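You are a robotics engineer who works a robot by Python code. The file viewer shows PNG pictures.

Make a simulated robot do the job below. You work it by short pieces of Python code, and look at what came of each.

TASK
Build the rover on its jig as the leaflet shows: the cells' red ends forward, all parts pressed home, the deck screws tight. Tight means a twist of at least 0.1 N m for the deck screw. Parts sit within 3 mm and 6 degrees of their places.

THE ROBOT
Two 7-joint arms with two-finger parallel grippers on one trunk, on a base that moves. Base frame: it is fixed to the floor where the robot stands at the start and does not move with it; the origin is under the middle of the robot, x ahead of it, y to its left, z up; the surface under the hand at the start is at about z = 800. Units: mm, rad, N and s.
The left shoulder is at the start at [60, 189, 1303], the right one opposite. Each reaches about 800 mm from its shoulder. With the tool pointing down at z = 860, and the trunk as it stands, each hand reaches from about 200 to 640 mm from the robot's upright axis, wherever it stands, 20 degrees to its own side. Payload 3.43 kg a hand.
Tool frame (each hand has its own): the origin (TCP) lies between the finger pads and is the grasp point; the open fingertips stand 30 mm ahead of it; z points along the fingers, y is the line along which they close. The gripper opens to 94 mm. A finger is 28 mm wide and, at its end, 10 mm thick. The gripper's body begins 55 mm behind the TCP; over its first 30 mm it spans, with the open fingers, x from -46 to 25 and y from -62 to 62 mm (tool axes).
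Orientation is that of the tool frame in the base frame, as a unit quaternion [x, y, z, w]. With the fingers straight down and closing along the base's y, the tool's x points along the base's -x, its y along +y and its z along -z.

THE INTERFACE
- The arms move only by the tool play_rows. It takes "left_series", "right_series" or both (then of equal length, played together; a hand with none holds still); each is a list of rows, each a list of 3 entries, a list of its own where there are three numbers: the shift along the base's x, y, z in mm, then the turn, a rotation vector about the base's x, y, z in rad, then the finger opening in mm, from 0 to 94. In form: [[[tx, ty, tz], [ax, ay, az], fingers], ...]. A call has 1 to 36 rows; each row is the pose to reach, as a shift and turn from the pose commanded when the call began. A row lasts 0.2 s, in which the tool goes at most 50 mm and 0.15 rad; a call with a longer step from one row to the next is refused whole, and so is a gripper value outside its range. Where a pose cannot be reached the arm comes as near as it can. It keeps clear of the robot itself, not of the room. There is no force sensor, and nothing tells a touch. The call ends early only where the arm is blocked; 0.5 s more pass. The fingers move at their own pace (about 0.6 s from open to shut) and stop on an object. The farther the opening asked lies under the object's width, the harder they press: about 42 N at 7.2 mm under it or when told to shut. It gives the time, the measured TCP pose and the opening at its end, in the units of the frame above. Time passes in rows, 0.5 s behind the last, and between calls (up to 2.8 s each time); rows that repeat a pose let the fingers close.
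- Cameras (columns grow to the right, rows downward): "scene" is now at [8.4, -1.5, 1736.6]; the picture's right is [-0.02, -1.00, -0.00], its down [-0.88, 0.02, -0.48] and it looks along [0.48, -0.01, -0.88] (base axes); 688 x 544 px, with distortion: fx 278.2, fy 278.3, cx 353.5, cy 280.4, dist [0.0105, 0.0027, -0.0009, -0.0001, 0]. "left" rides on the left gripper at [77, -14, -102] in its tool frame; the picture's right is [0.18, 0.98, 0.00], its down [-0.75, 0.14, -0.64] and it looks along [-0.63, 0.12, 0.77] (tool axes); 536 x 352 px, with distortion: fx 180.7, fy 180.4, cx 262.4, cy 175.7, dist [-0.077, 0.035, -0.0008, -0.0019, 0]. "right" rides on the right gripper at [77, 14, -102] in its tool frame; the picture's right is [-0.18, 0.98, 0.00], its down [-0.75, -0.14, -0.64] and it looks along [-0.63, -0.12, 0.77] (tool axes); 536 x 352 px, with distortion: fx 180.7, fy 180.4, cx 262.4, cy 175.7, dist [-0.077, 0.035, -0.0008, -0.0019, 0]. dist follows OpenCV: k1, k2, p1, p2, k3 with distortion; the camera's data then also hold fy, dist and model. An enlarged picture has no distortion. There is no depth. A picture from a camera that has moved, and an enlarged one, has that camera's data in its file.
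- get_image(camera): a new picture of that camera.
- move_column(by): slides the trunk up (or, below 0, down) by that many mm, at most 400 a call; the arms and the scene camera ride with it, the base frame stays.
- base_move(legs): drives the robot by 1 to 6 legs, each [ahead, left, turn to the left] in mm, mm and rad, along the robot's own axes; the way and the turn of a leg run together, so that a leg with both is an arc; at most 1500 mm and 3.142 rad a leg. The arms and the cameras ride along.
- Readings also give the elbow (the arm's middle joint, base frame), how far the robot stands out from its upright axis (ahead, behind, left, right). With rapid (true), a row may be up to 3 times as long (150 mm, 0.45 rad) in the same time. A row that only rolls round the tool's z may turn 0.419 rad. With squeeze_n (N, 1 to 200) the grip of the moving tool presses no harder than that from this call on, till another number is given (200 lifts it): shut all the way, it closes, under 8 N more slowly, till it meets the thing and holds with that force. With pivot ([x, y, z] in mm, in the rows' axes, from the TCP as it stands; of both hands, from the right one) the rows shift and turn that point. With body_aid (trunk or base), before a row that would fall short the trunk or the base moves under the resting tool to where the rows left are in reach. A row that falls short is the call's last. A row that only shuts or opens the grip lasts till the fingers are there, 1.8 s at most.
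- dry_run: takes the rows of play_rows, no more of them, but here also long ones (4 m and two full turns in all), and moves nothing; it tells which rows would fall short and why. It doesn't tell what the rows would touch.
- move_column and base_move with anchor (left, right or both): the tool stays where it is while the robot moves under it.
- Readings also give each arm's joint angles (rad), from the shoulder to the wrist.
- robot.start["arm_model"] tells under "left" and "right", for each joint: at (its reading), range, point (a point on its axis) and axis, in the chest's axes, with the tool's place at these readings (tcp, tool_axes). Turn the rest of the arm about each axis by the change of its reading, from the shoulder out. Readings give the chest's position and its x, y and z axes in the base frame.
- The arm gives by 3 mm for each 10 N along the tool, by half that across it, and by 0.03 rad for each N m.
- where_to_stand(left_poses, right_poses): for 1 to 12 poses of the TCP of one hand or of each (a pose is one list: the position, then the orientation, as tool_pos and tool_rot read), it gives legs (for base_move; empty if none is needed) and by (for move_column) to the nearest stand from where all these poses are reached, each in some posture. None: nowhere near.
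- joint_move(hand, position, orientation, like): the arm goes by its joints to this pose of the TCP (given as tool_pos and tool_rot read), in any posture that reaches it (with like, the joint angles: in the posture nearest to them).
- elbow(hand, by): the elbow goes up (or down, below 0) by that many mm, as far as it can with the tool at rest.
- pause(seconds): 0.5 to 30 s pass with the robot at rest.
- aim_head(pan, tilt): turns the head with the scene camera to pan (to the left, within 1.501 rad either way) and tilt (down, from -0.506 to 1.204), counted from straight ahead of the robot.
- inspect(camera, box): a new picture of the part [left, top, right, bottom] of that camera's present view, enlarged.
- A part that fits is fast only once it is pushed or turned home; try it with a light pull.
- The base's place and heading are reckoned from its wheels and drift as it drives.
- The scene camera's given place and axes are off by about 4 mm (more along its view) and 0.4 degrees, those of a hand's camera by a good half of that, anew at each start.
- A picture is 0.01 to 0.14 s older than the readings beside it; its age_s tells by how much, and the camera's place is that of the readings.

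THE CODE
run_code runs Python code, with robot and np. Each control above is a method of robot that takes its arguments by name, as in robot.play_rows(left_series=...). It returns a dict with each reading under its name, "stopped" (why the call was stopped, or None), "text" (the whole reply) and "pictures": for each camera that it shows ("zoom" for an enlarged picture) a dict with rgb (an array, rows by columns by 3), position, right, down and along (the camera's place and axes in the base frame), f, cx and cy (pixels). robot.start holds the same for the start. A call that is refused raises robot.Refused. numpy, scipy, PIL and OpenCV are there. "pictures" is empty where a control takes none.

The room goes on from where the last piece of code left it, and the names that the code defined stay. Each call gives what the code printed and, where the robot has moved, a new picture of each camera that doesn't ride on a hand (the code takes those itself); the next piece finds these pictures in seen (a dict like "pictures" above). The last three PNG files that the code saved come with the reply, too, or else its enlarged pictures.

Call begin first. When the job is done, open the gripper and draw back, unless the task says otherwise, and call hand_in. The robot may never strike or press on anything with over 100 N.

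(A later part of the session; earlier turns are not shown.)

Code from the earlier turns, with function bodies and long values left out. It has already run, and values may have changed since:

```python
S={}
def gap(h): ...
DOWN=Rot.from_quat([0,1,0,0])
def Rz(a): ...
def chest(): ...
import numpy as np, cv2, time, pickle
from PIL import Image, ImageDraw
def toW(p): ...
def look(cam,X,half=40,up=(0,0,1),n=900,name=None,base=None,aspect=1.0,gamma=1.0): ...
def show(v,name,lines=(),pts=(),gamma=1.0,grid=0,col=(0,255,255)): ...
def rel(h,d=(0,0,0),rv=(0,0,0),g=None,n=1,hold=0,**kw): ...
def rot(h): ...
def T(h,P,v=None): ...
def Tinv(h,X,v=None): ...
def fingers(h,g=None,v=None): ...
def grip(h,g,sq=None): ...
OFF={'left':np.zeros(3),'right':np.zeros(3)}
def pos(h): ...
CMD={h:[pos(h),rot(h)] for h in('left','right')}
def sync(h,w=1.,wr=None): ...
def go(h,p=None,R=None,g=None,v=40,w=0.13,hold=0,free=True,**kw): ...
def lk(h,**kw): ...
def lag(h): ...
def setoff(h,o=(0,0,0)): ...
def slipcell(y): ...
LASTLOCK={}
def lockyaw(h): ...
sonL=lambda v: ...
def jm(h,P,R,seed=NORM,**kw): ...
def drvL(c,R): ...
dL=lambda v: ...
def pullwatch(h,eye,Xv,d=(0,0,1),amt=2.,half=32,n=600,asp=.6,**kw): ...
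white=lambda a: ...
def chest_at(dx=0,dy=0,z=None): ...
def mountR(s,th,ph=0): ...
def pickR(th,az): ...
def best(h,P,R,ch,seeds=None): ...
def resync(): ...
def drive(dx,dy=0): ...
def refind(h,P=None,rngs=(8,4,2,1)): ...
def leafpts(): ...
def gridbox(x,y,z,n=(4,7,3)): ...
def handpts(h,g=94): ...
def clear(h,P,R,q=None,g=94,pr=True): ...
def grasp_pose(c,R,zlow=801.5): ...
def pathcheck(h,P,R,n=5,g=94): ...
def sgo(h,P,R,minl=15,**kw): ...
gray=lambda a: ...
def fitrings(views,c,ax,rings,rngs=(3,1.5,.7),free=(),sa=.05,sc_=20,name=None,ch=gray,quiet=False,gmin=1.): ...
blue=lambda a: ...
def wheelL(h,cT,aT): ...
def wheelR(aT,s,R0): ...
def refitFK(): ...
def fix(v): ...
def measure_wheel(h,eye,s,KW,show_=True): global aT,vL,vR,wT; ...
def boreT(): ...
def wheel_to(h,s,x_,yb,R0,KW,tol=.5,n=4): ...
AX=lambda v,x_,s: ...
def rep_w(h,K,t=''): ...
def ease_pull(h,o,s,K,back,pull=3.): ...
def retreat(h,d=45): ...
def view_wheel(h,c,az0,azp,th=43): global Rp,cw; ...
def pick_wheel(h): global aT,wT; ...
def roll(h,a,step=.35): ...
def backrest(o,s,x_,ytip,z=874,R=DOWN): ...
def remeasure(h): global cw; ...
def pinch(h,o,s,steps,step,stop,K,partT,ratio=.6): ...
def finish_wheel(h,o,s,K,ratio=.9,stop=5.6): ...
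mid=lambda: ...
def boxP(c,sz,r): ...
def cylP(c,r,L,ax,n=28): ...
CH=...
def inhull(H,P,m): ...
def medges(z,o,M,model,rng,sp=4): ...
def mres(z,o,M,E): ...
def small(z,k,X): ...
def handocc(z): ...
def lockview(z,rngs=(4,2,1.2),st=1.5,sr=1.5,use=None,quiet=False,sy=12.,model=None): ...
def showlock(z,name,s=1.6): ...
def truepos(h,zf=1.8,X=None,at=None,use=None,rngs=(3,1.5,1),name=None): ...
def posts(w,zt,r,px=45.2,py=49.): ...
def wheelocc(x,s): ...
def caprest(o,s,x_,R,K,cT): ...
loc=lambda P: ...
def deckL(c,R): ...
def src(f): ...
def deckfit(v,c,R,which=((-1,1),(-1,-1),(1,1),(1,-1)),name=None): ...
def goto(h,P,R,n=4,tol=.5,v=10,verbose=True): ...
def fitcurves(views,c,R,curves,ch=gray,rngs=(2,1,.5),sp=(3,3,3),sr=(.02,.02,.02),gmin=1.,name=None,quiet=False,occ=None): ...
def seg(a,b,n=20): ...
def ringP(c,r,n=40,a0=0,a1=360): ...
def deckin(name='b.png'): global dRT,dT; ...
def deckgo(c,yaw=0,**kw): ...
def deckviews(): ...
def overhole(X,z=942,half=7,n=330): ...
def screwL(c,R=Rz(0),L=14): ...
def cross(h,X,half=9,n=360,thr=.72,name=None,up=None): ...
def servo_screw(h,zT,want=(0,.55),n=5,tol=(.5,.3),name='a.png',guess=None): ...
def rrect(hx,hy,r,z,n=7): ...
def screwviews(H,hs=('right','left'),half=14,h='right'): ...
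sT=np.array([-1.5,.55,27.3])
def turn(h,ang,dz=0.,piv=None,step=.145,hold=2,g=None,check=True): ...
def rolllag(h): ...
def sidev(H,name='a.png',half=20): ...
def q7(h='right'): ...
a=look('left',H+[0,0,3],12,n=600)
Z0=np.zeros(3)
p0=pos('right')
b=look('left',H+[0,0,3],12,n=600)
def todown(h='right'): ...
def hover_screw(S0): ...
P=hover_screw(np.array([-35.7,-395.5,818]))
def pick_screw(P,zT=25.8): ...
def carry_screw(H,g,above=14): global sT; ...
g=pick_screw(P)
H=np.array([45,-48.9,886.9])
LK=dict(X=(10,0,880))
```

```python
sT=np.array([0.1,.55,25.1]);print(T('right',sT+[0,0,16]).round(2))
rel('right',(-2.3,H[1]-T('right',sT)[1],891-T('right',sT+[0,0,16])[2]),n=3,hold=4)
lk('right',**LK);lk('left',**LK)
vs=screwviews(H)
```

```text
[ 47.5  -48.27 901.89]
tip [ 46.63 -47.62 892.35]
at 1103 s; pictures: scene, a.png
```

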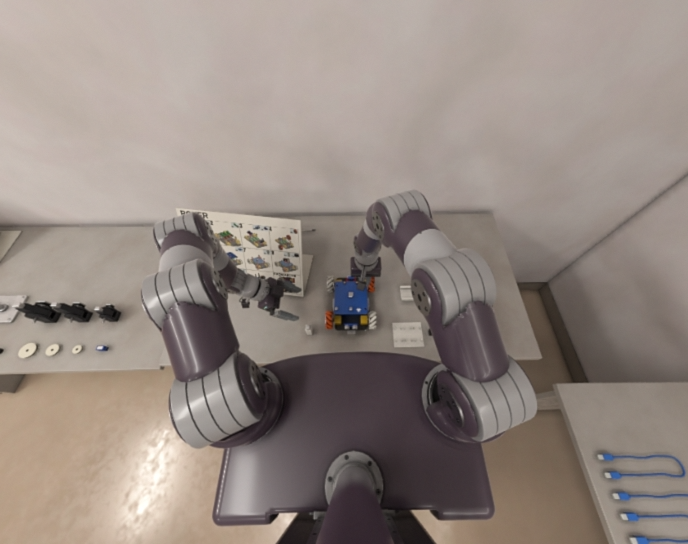

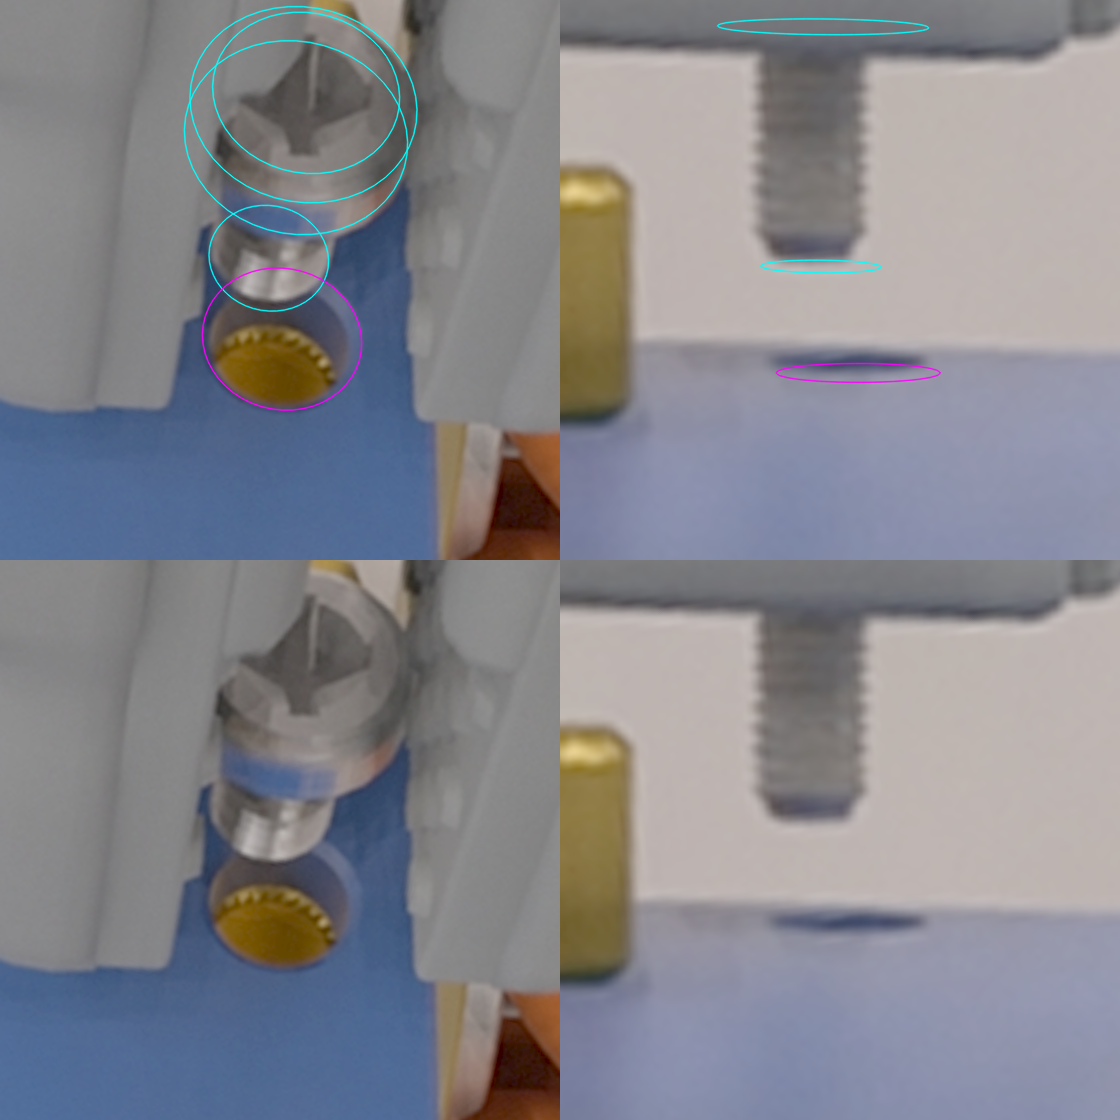

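```python
def tip(): return T('right',sT+[0,0,16])
def servo_tip(X,n=6,tol=.4,gain=.6,az=.3):
    X=np.array(X,float)
    for i in range(n):
        e=X-tip()
        if i and np.abs(e*[1,1,az]).max()<tol: break
        rel('right',e*[gain,gain,1 if abs(e[2])>2 else gain],n=2 if abs(e[2])>2 else 1,hold=3);lk('right',**LK);print('tip',tip().round(2),'lag',lag('right').round(1))
sT=np.array([0,.55,25.1])
servo_tip(H+[-.2,0,2.3])
vs=screwviews(H)
```

```text
tip [ 45.35 -48.59 889.  ] lag [1.3 1.1 1.1]
tip [ 45.4  -48.56 889.04] lag [1.7 1.3 1.1]
tip [ 44.75 -48.79 889.93] lag [1.3 1.3 1.9]
tip [ 44.75 -48.79 889.93]
at 1106 s; pictures: scene, a.png
```

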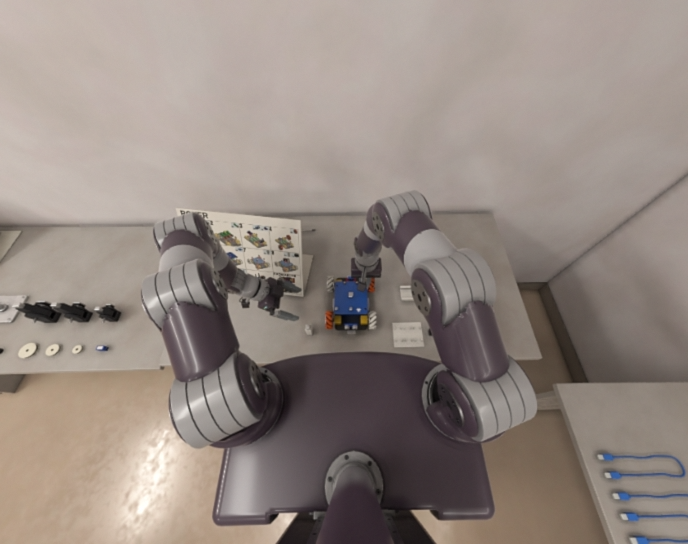

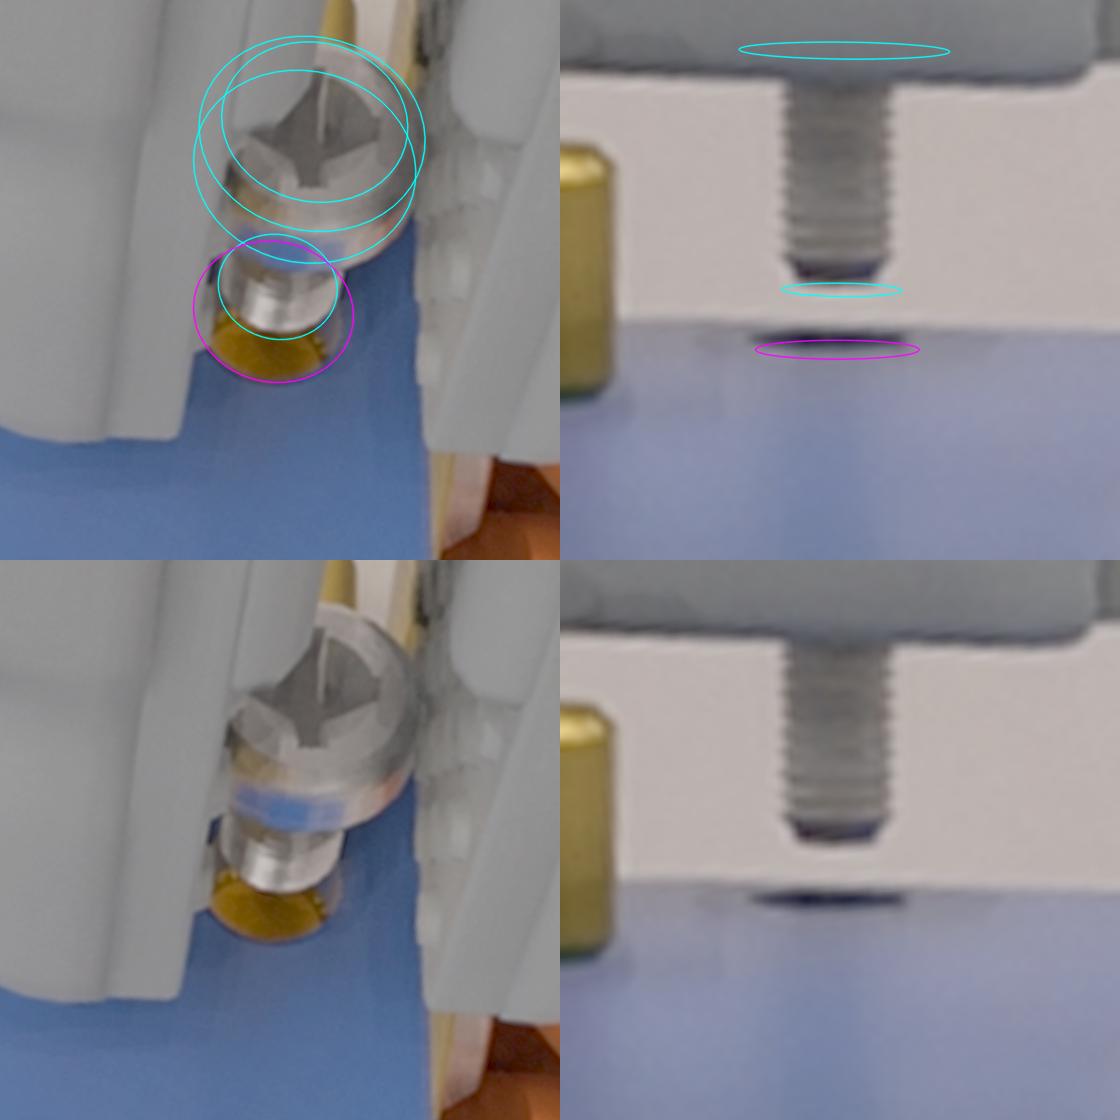

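```python
def feed(Hc,steps=8,stop=1.2):
    sync('right',1)
    for i in range(steps):
        t=tip();e=(Hc-t)[:2]*.4;dz=-2.5 if t[2]>882 else -1.4
        rel('right',[*np.clip(e,-.5,.5),dz],n=2,hold=3);lk('right',**LK);print('tip',tip().round(2),'lag',lag('right').round(1))
        if lag('right')[2]>stop: break
feed(H+[-.1,0,0])
vs=screwviews(H)
```

```text
tip [ 44.44 -47.9  887.35] lag [-0.2  1.  -0.1]
tip [ 44.31 -48.16 884.3 ] lag [-0.6  1.1 -0.6]
tip [ 44.24 -48.88 881.92] lag [-1.   0.6 -0.5]
tip [ 44.87 -49.08 880.34] lag [-0.4  0.5 -0.7]
tip [ 44.58 -49.1  878.92] lag [-0.8  0.4 -0.7]
tip [ 44.6  -49.07 878.91] lag [-1.   0.3  0.7]
tip [ 44.57 -49.11 878.88] lag [-1.1  0.3  2.1]
tip [ 44.57 -49.11 878.88]
at 1114 s; pictures: scene, a.png
```

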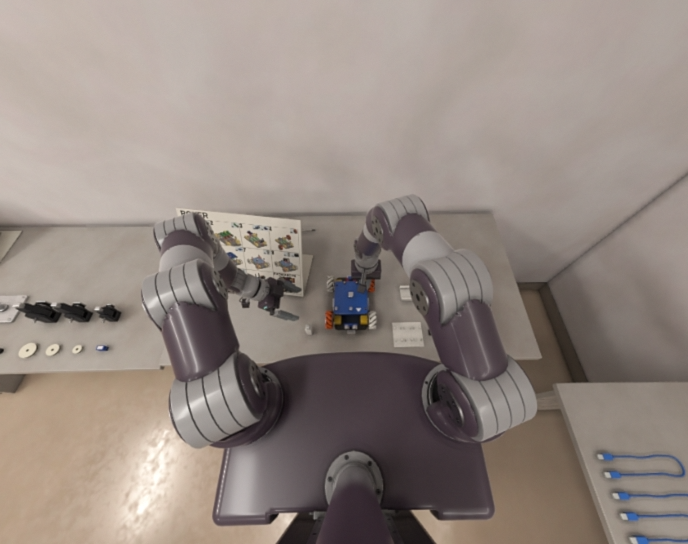

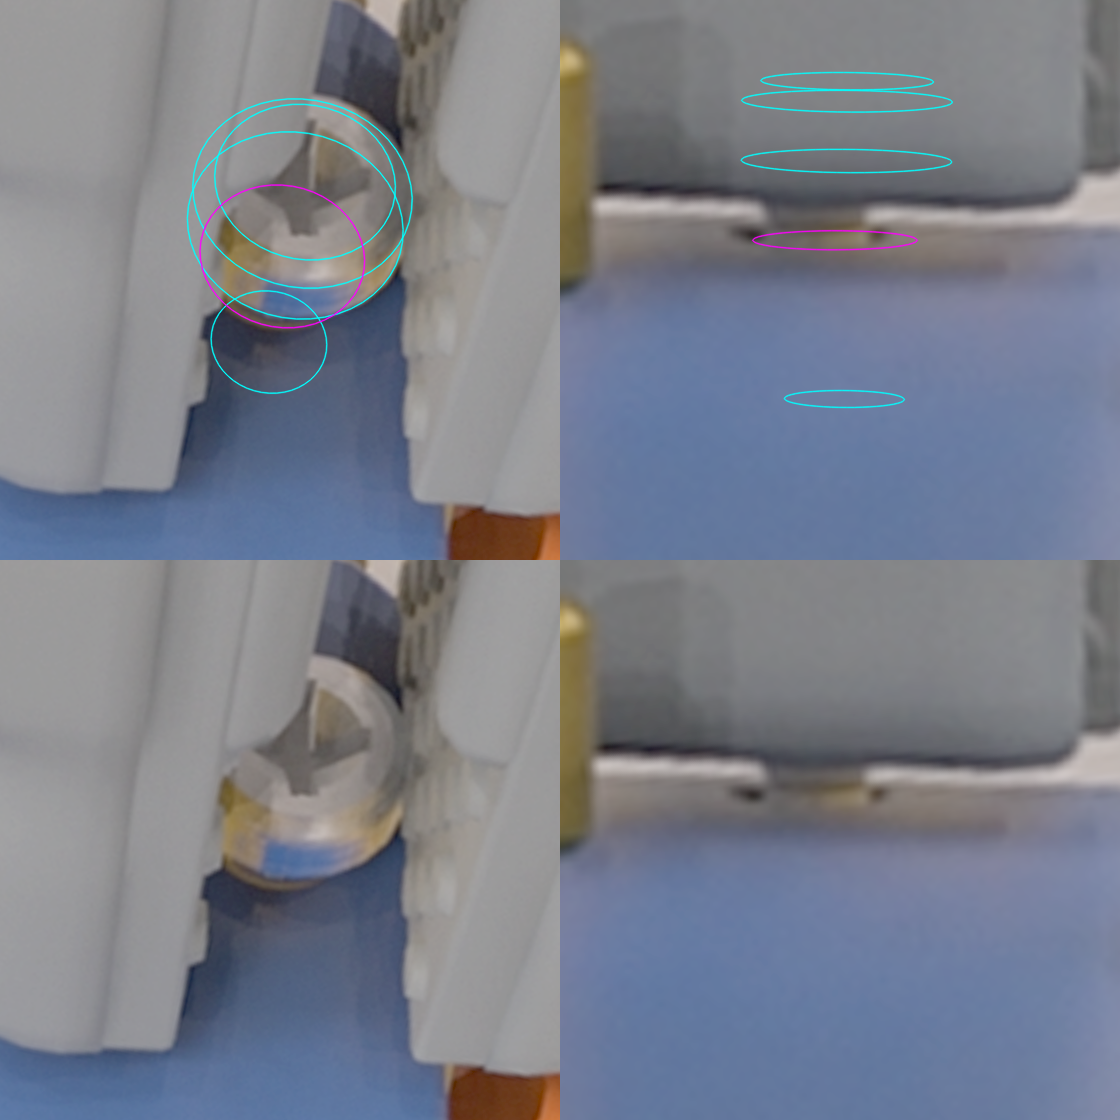

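```python
def first_turn():
    l=lag('right');rel('right',(l[0]*.5,l[1]*.5,0),hold=1)
    a=2.8-q7();turn('right',a,-a/6.283,piv=np.array([sT[0],0,0]))
    print('q7',q7(),gap('right'),lag('right').round(2),rolllag('right').round(1))
    rel('right',(0,0,lag('right')[2]*.8),hold=1);grip('right',15)
def back(to=-2.85):
    turn('right',to-q7(),0,piv=Z0,hold=3)
def stroke(zT,ang=5.65,sq=20,dz=None,pre=.6):
    g=servo_screw('right',zT,n=3,tol=(.9,.6),name='b.png')
    grip('right',0,sq=sq);g0=gap('right');rel('right',(0,0,-pre),hold=1);p0=pos('right')
    turn('right',ang,-ang/6.283 if dz is None else dz,piv=Z0)
    print('q7',q7(),'gap',g0,gap('right'),'moved',(pos('right')-p0).round(2),'lag',lag('right').round(2),rolllag('right').round(1))
    rel('right',(0,0,pre),hold=1);grip('right',15)
first_turn()
back()
stroke(25.1)
rel('right',(0,0,12),n=2,hold=2)
b=look('left',H+[0,0,3],14,n=600);show(b,'a.png',gamma=.55)
```

```text
q7 2.798 9.4 [1.73 1.09 2.45] [-1.2 -8.7  0.6]
grip right 15 -> 14.8
screw in tool [ 0.87  1.15 25.09] [5.4 4.9]
screw in tool [-0.4   0.44 25.1 ] [5.6 5. ]
grip right 0 -> 10.1
q7 2.787 gap 10.1 10.2 moved [-0.38 -0.47 -0.96] lag [-2.26  0.34 -1.11] [ 3.2 -3.9 -5.4]
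grip right 15 -> 14.8
at 1142 s; pictures: scene, b.png, a.png
```

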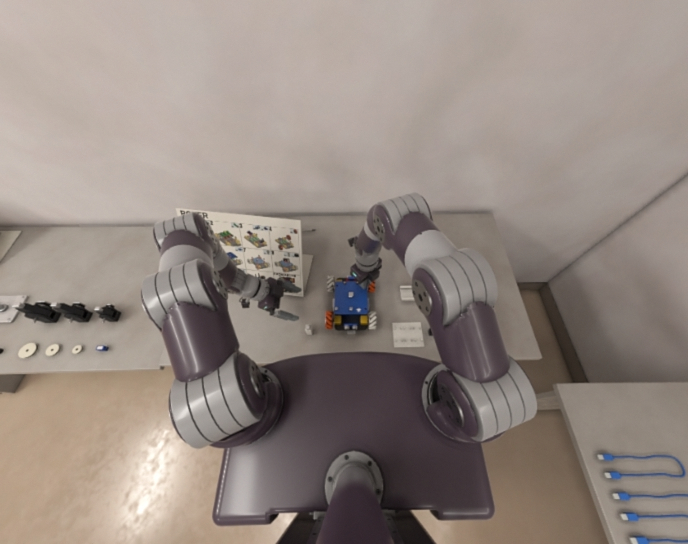

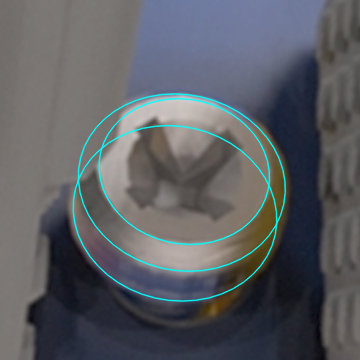

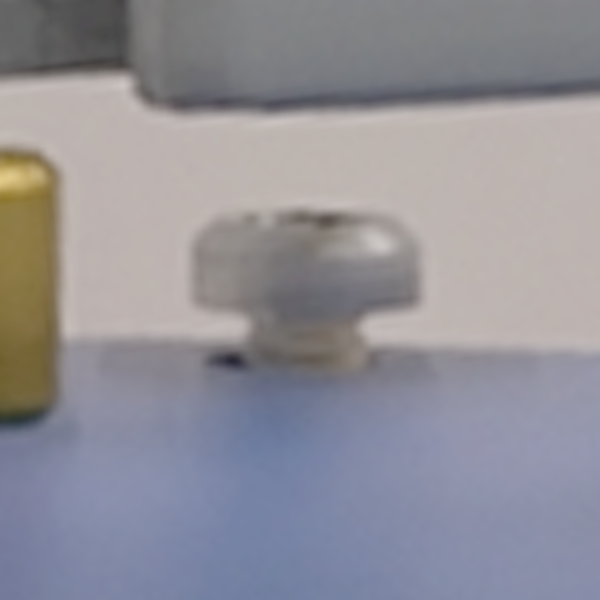

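```python
rel('right',(0,0,20),n=2);todown()
P=hover_screw(np.array([-37.5,-426.5,818]))
g=pick_screw(P,26.2)
H=np.array([-45,-48.9,886.9]);LK=dict(X=(-20,0,880))
vl=carry_screw(H,g)
```

```text
roll -2.44
seen [ -37.44 -426.    818.  ] [6.3 5.8] [0.627, 1.161, 0.532, 1.201, -0.002, 0.251, -0.618]
seen [ -36.42 -426.02  818.  ] in tool [ 1.56  1.15 38.23]
screw in tool [ 0.16  0.4  26.2 ] [6.3 5.5]
grip right 0 -> 9.6
grip right 0 -> 9.7
gap 9.7
{'left': array([ 0.236,  0.938, -0.541]), 'right': array([ 0.952, -2.044,  0.679])}
at 1162 s; pictures: scene, b.png, c.png, a.png
```

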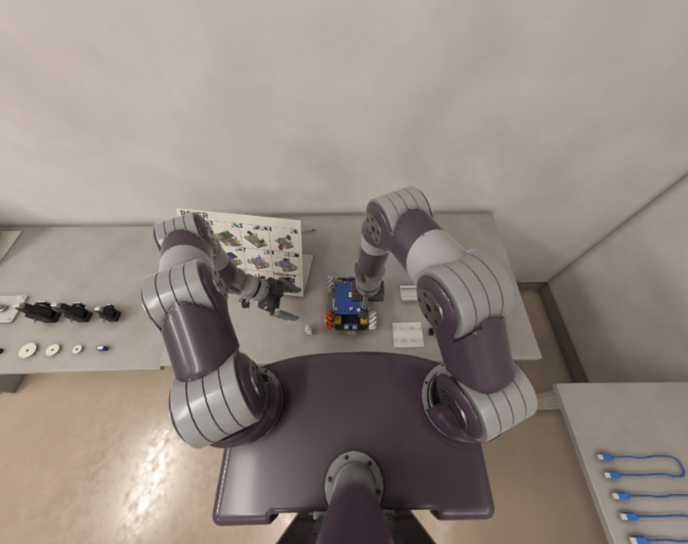

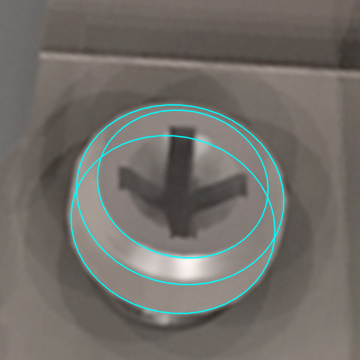

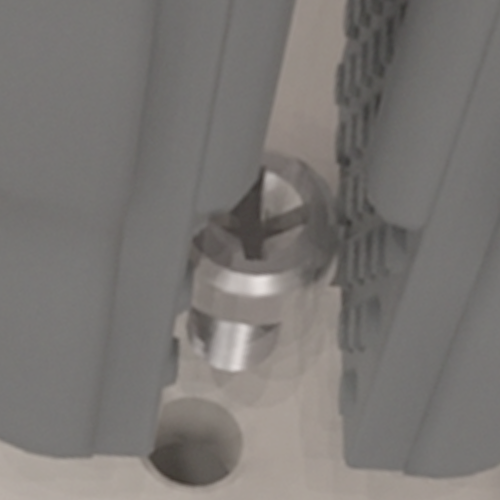

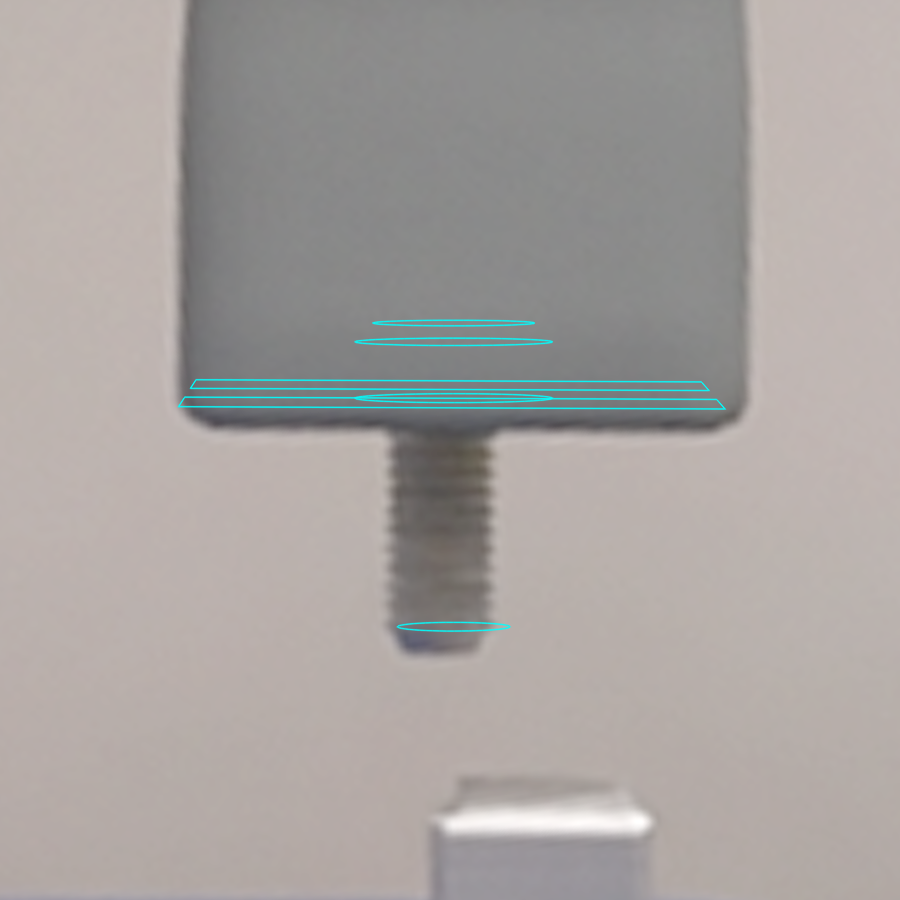

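```python
for use in (None,('deck',)):
    t=truepos('right',use=use,rngs=(4,2,1),name='b.png',**LK);print(use,(t-pos('right')+OFF['right']).round(2),lockyaw('right').round(1),LASTLOCK['right']['lockq'])
for use in (None,('deck',)):
    t=truepos('left',use=use,rngs=(4,2,1),**LK);print(use,(t-pos('left')+OFF['left']).round(2),lockyaw('left').round(1),LASTLOCK['left']['lockq'])
```

```text
None [ 0.13 -2.48  1.78] [-0.1 -4.1  4.9] (127, 0.19)
('deck',) [ 0.11 -2.48  1.75] [-0.1 -4.7  4.5] (125, 0.18)
None [ 0.22  0.97 -0.53] [-0.4 -0.   4.6] (75, 0.13)
('deck',) [ 0.21  0.98 -0.55] [-0.3  0.   4.8] (77, 0.13)
at 1162 s; pictures: b.png
```

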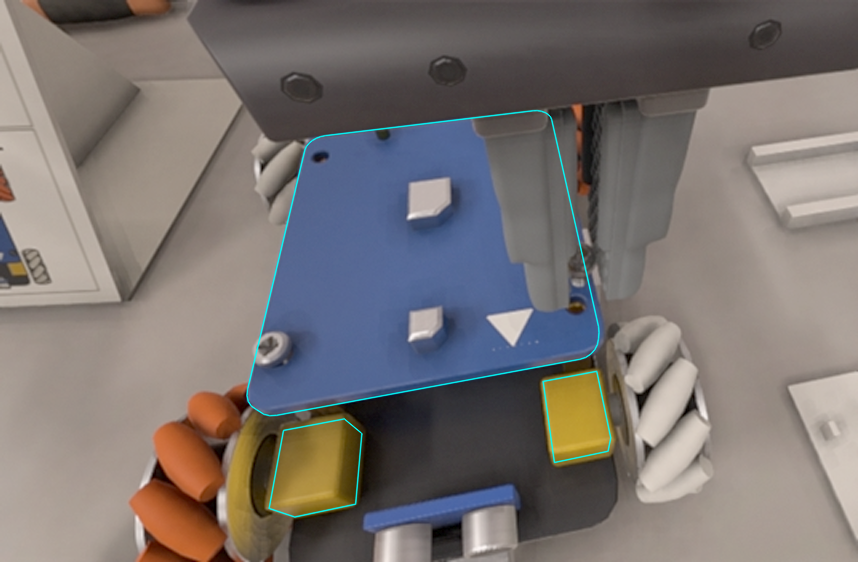

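```python
def holelock(name=None,rngs=(2.,1,.5)):
    v=look('right',H,9,up=rot('right').apply([-1,0,0]),n=400)
    c,R=fitcurves([v],H-[0,0,.6],Rz(0),[ringP([0,0,0],3.45,50,80,280)],ch=CH['blu'],rngs=rngs,sp=(5,5,.001),sr=(1e-4,1e-4,1e-4),name=name,quiet=True,gmin=.5)
    d=H-[0,0,.6]-c;d[2]=0;OFF['right']=OFF['right']+d;return d
OFF['right']=np.array([.3,-.8,-.55]);sT=np.array([-1.0,.55,26.5])
print(holelock('b.png',rngs=(3,1.5,.7,.5)).round(2),holelock().round(2),OFF['right'],tip().round(2))
sync('right',1)
vs=screwviews(H)
```

```text
[ 0.36 -0.3   0.  ] [-0.04  0.05  0.  ] [ 0.62  -1.051 -0.55 ] [-43.34 -49.98 901.04]
tip [-43.34 -49.98 901.04]
at 1162 s; pictures: b.png, a.png
```

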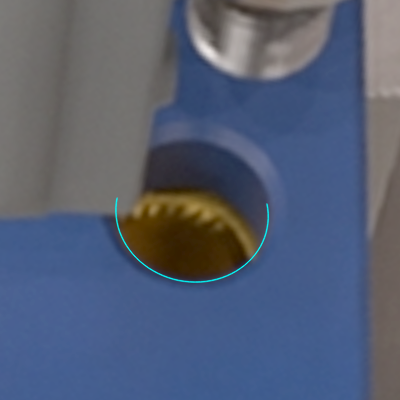

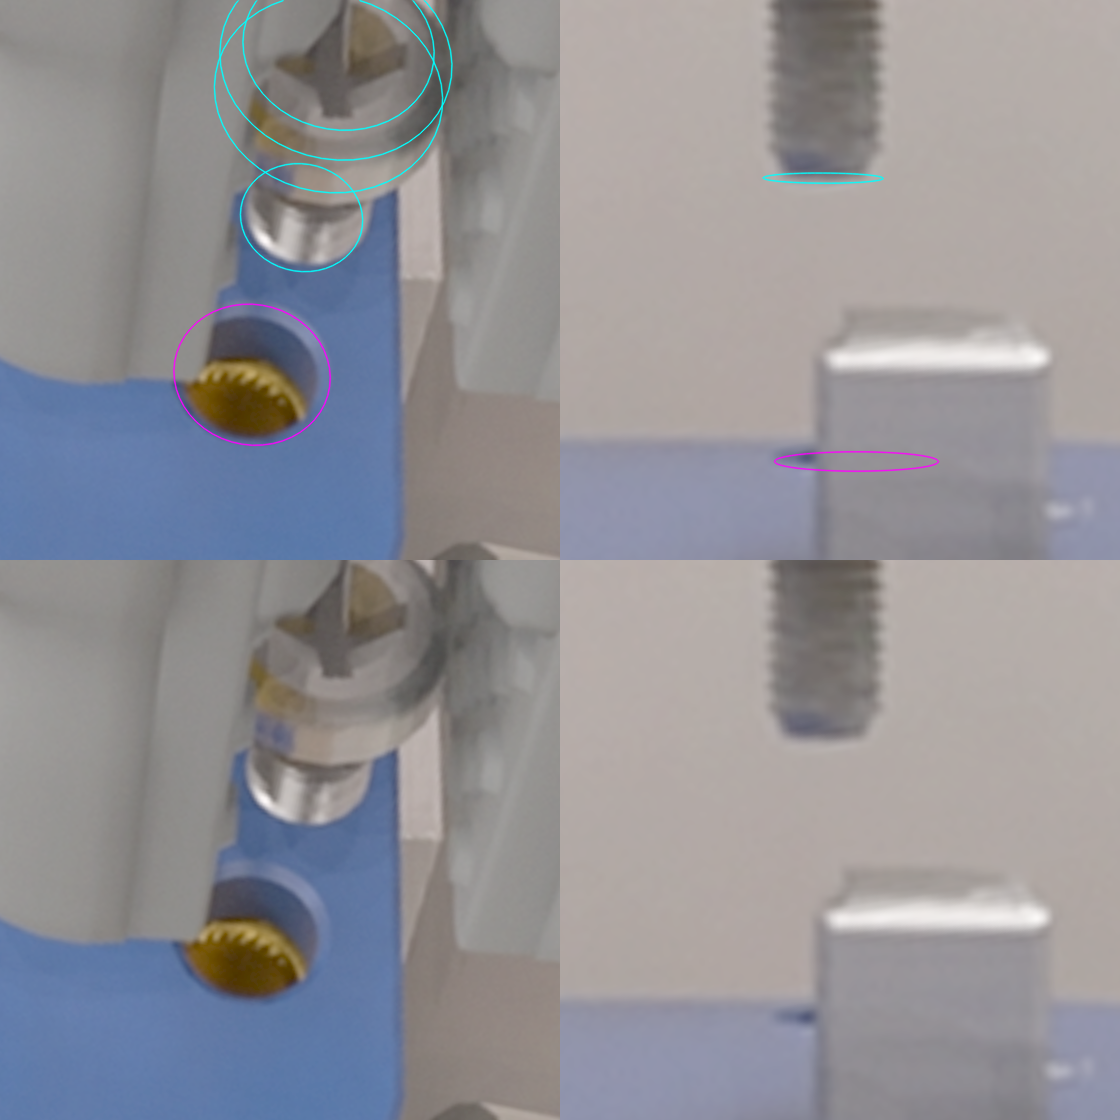

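```python
sT=np.array([-1.0,.35,26.5])
def servo_tip(X,n=6,tol=.4,gain=.6,az=.3,lock=holelock):
    X=np.array(X,float)
    for i in range(n):
        e=X-tip()
        if i and np.abs(e*[1,1,az]).max()<tol: break
        big=abs(e[2])>2
        rel('right',e*[1 if i==0 else gain,1 if i==0 else gain,1 if big else gain],n=3 if big else 1,hold=3);d=lock();print('tip',tip().round(2),'lag',lag('right').round(1),'d',np.round(d,1))
servo_tip(H+[-.1,0,2.6])
vs=screwviews(H)
```

```text
tip [-45.34 -49.9  890.36] lag [-0.2 -1.   0.9] d [1.3 0.4 0. ]
tip [-44.63 -48.43 889.49] lag [ 0.4 -0.1  0.5] d [ 0. -0.  0.]
tip [-43.82 -48.53 890.02] lag [1.5 0.1 1. ] d [-0.3 -0.2  0. ]
tip [-44.65 -48.6  888.87] lag [1.4 0.2 0.2] d [0.4 0.1 0. ]
tip [-44.81 -49.64 890.24] lag [ 1.5 -0.6  1.2] d [-0.2 -0.1  0. ]
tip [-44.84 -48.58 889.5 ] lag [ 1.6 -0.   0.9] d [-0.3 -0.1  0. ]
tip [-44.84 -48.58 889.5 ]
at 1167 s; pictures: scene, a.png
```

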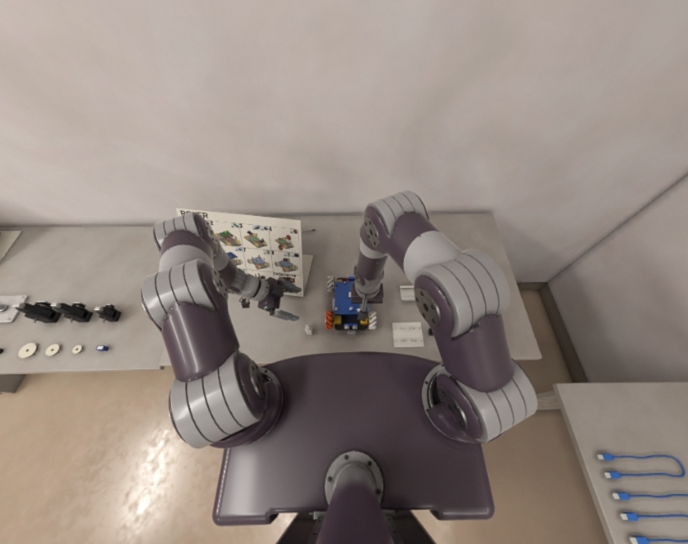

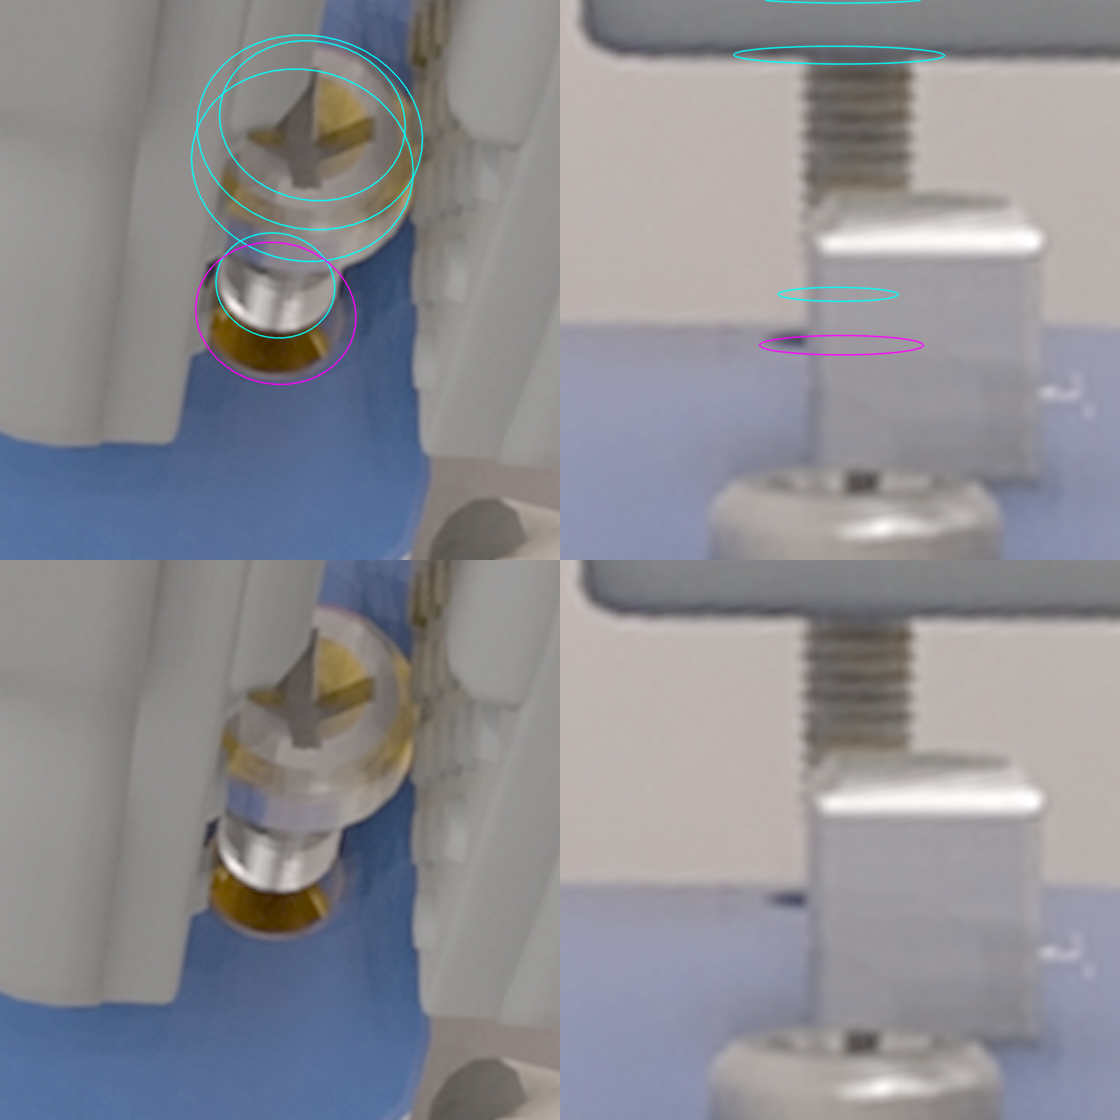

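```python
OFF['right']=OFF['right']+[-.9,0,0]
def feed(Hc,steps=8,stop=1.3,first=(0,0),lock=None):
    sync('right',1)
    for i in range(steps):
        t=tip();e=np.clip((Hc-t)[:2]*.4,-.5,.5)+(np.array(first) if i==0 else 0);dz=-1.7 if i==0 else -2.5 if t[2]>882 else -1.4
        rel('right',[*e,dz],n=2,hold=3)
        if lock: lock()
        print('tip',tip().round(2),'lag',lag('right').round(1))
        if lag('right')[2]>stop: break
feed(H+[-.1,0,0],first=(.6,0))
vs=screwviews(H)
```

```text
tip [-44.49 -48.41 888.56] lag [0.3 0.3 0.8]
tip [-44.98 -48.61 885.22] lag [ 0.1  0.3 -0.1]
tip [-45.22 -48.71 883.36] lag [-0.   0.3  0.6]
tip [-45.89 -49.   880.55] lag [-0.7  0.1  0.3]
tip [-44.82 -48.53 880.15] lag [-0.   0.5  1.3]
tip [-45.33 -49.42 878.6 ] lag [-0.4 -0.2  1.1]
tip [-44.32 -48.93 879.13] lag [0.5 0.1 3. ]
tip [-44.32 -48.93 879.13]
at 1175 s; pictures: scene, a.png
```

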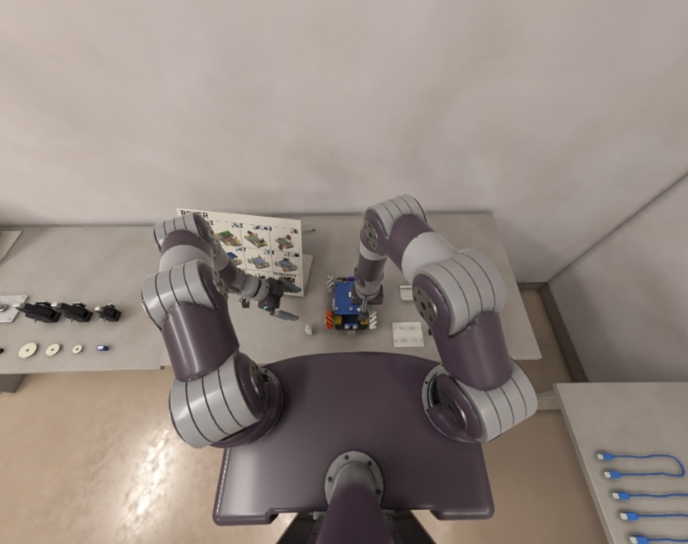

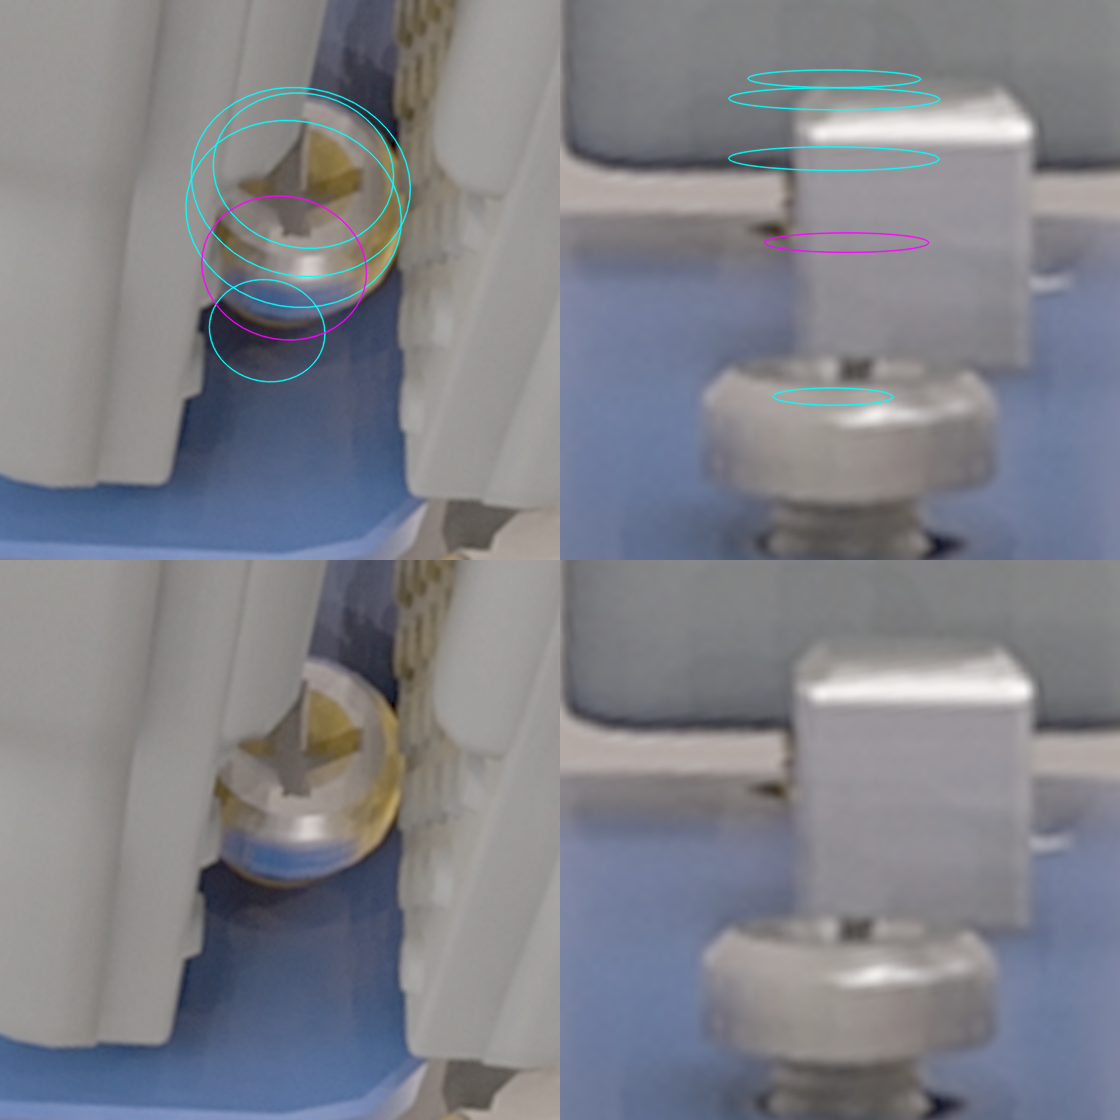

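```python
rel('right',(0,0,.8),hold=1)
first_turn()
back()
stroke(26.3)
rel('right',(0,0,30),n=3,hold=2);todown()
P=hover_screw(np.array([-36.5,-457.5,818]))
g=pick_screw(P,26.0)
H=np.array([45,48.9,886.9]);LK=dict(X=(10,0,880))
print(pathcheck('right',np.array([45,48.9,950.]),DOWN,g=10)[0])
vl=carry_screw(H,g)
```

```text
q7 2.751 9.7 [-0.87  0.05  1.07] [-2.  -2.2  1.4]
grip right 15 -> 15.1
screw in tool [-0.92  1.58 26.3 ] [5.2 4.7]
screw in tool [-0.06  0.   26.3 ] [5.  4.7]
grip right 0 -> 9.8
q7 2.801 gap 9.8 9.8 moved [ 0.33  0.49 -0.95] lag [-0.17  0.96  0.12] [-1.6 -3.5 -1.6]
grip right 15 -> 14.9
roll -2.38
seen [ -36.7  -457.98  818.  ] [6.2 5.8] [0.689, 1.185, 0.541, 1.068, 0.01, 0.353, -0.702]
seen [ -39.21 -456.43  818.  ] in tool [ 2.91  0.33 36.82]
screw in tool [-0.09  2.19 26.  ] [6.2 5.4]
screw in tool [-0.87  0.5  26.  ] [6.2 5.4]
screw in tool [ 0.2   0.41 26.  ] [6.2 5.4]
grip right 0 -> 9.8
grip right 0 -> 9.7
gap 9.7
{'fing': (112, 854), 'body': (77, 939), 'cam': (181, 966), 'wrist': (125, 961), 'fore': (154, 1041), 'upper': (401, 1284)}
{'left': array([-1.537,  2.161, -1.324]), 'right': array([-0.229,  0.306, -1.861])}
at 1227 s; pictures: scene, b.png, c.png, a.png
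```

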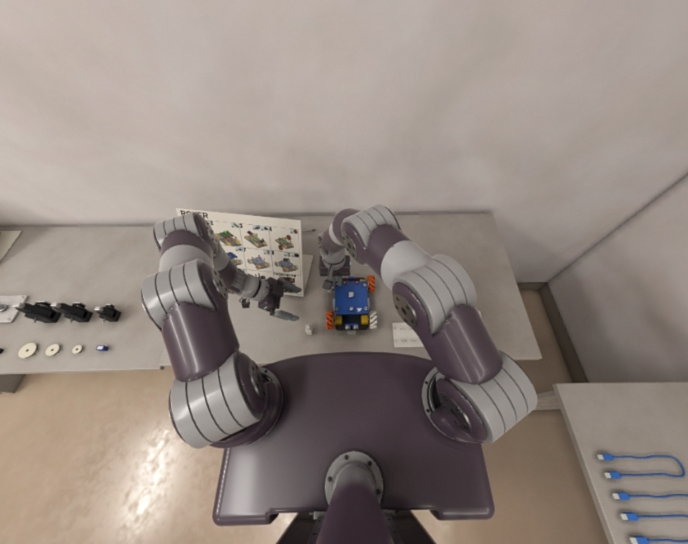

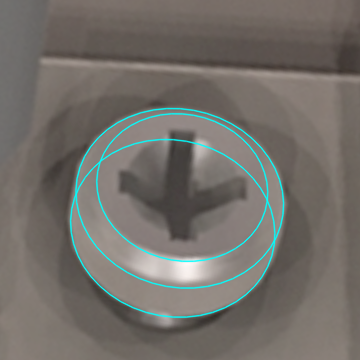

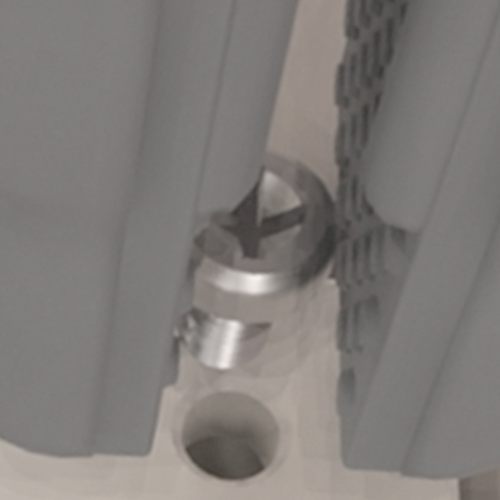

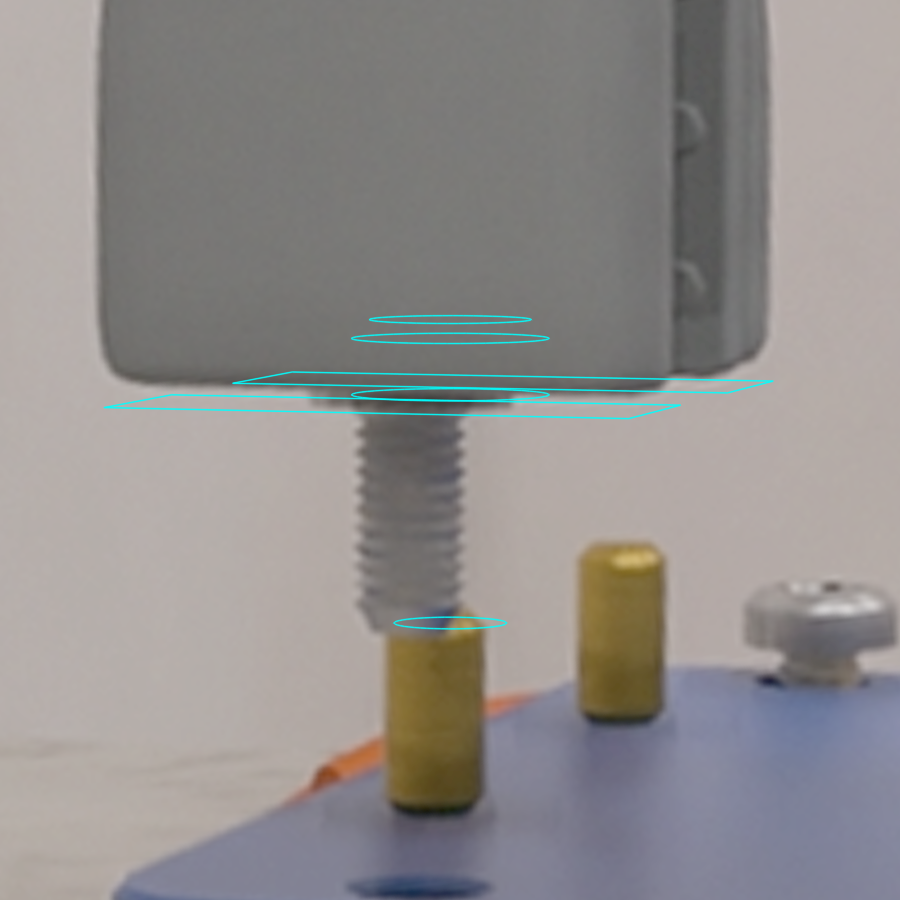

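```python
sT=np.array([-1.5,.6,27.2])
servo_tip(H+[0,0,3.],lock=lambda:lk('right',**LK)*0,n=4)
lk('left',**LK)
vs=screwviews(H)
```

```text
tip [ 46.64  48.21 890.32] lag [ 1.6 -0.6  0.4] d [0. 0. 0.]
tip [ 45.45  49.5  890.01] lag [1.3 0.1 0.4] d [0. 0. 0.]
tip [ 45.44  49.41 889.97] lag [1.6 0.5 0.4] d [0. 0. 0.]
tip [ 44.6   48.36 889.86] lag [ 1.1 -0.3  0.3] d [0. 0. 0.]
tip [ 44.6   48.36 889.86]
at 1231 s; pictures: scene, a.png
```

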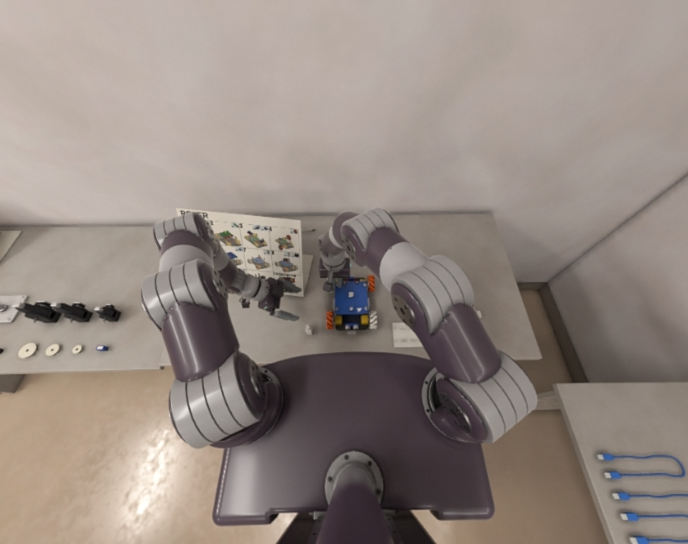

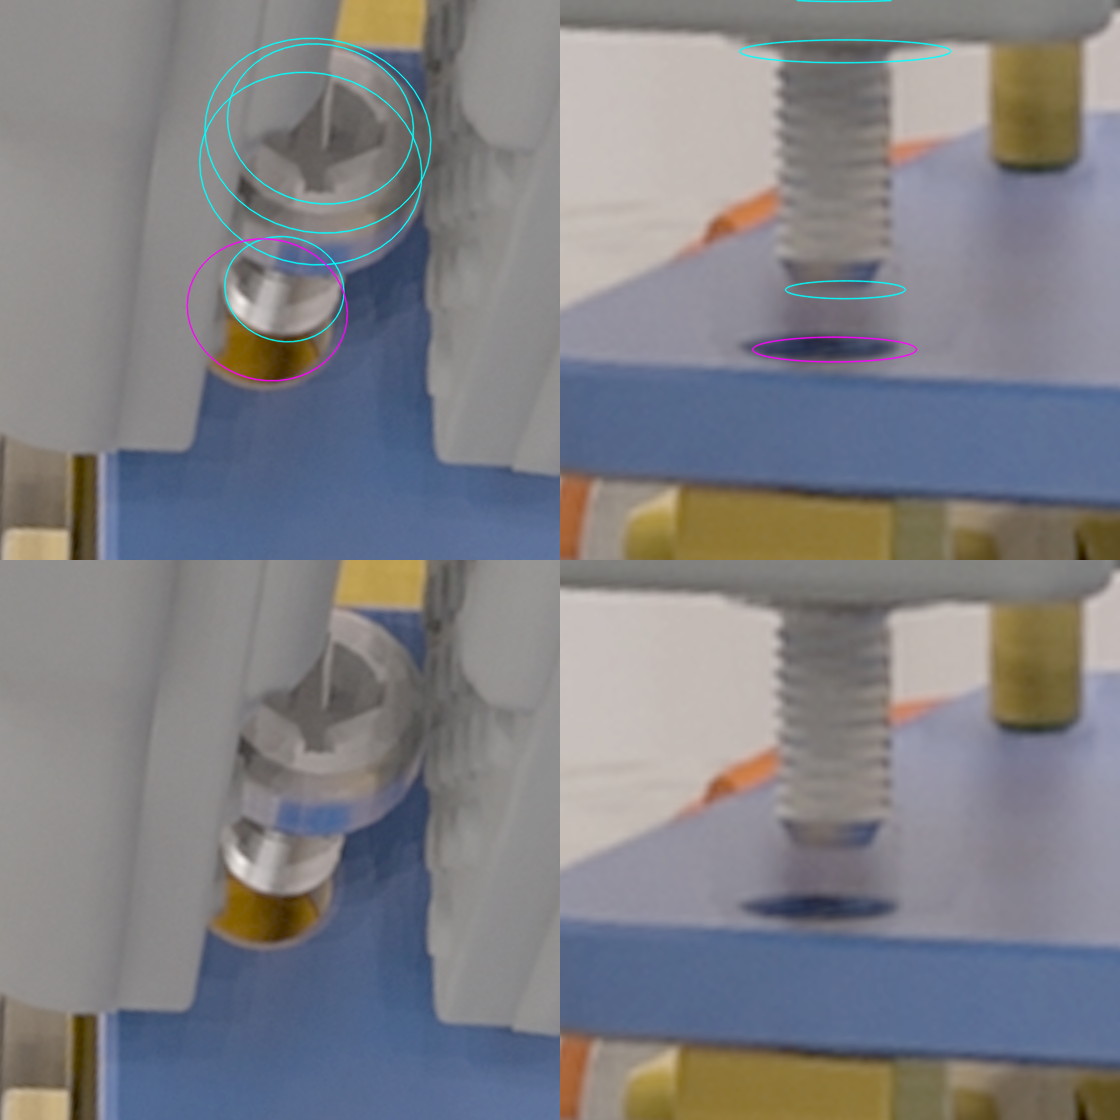

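```python
feed(H+[.3,0,0],first=(.5,.15),lock=lambda:lk('right',**LK))
vs=screwviews(H)
```

```text
tip [ 46.04  49.34 888.3 ] lag [0.6 0.6 0.1]
tip [ 46.11  48.33 885.81] lag [ 1.  -0.2  0.1]
tip [ 45.18  48.34 883.31] lag [ 0.4 -0.5  0.1]
tip [ 45.42  48.83 880.67] lag [ 0.6 -0.2  0. ]
tip [ 45.33  48.66 878.86] lag [ 0.5 -0.4 -0.4]
tip [ 45.46  48.58 878.7 ] lag [ 0.7 -0.5  0.8]
tip [ 45.61  48.57 878.58] lag [ 0.9 -0.7  2.1]
tip [ 45.61  48.57 878.58]
at 1238 s; pictures: scene, a.png
```

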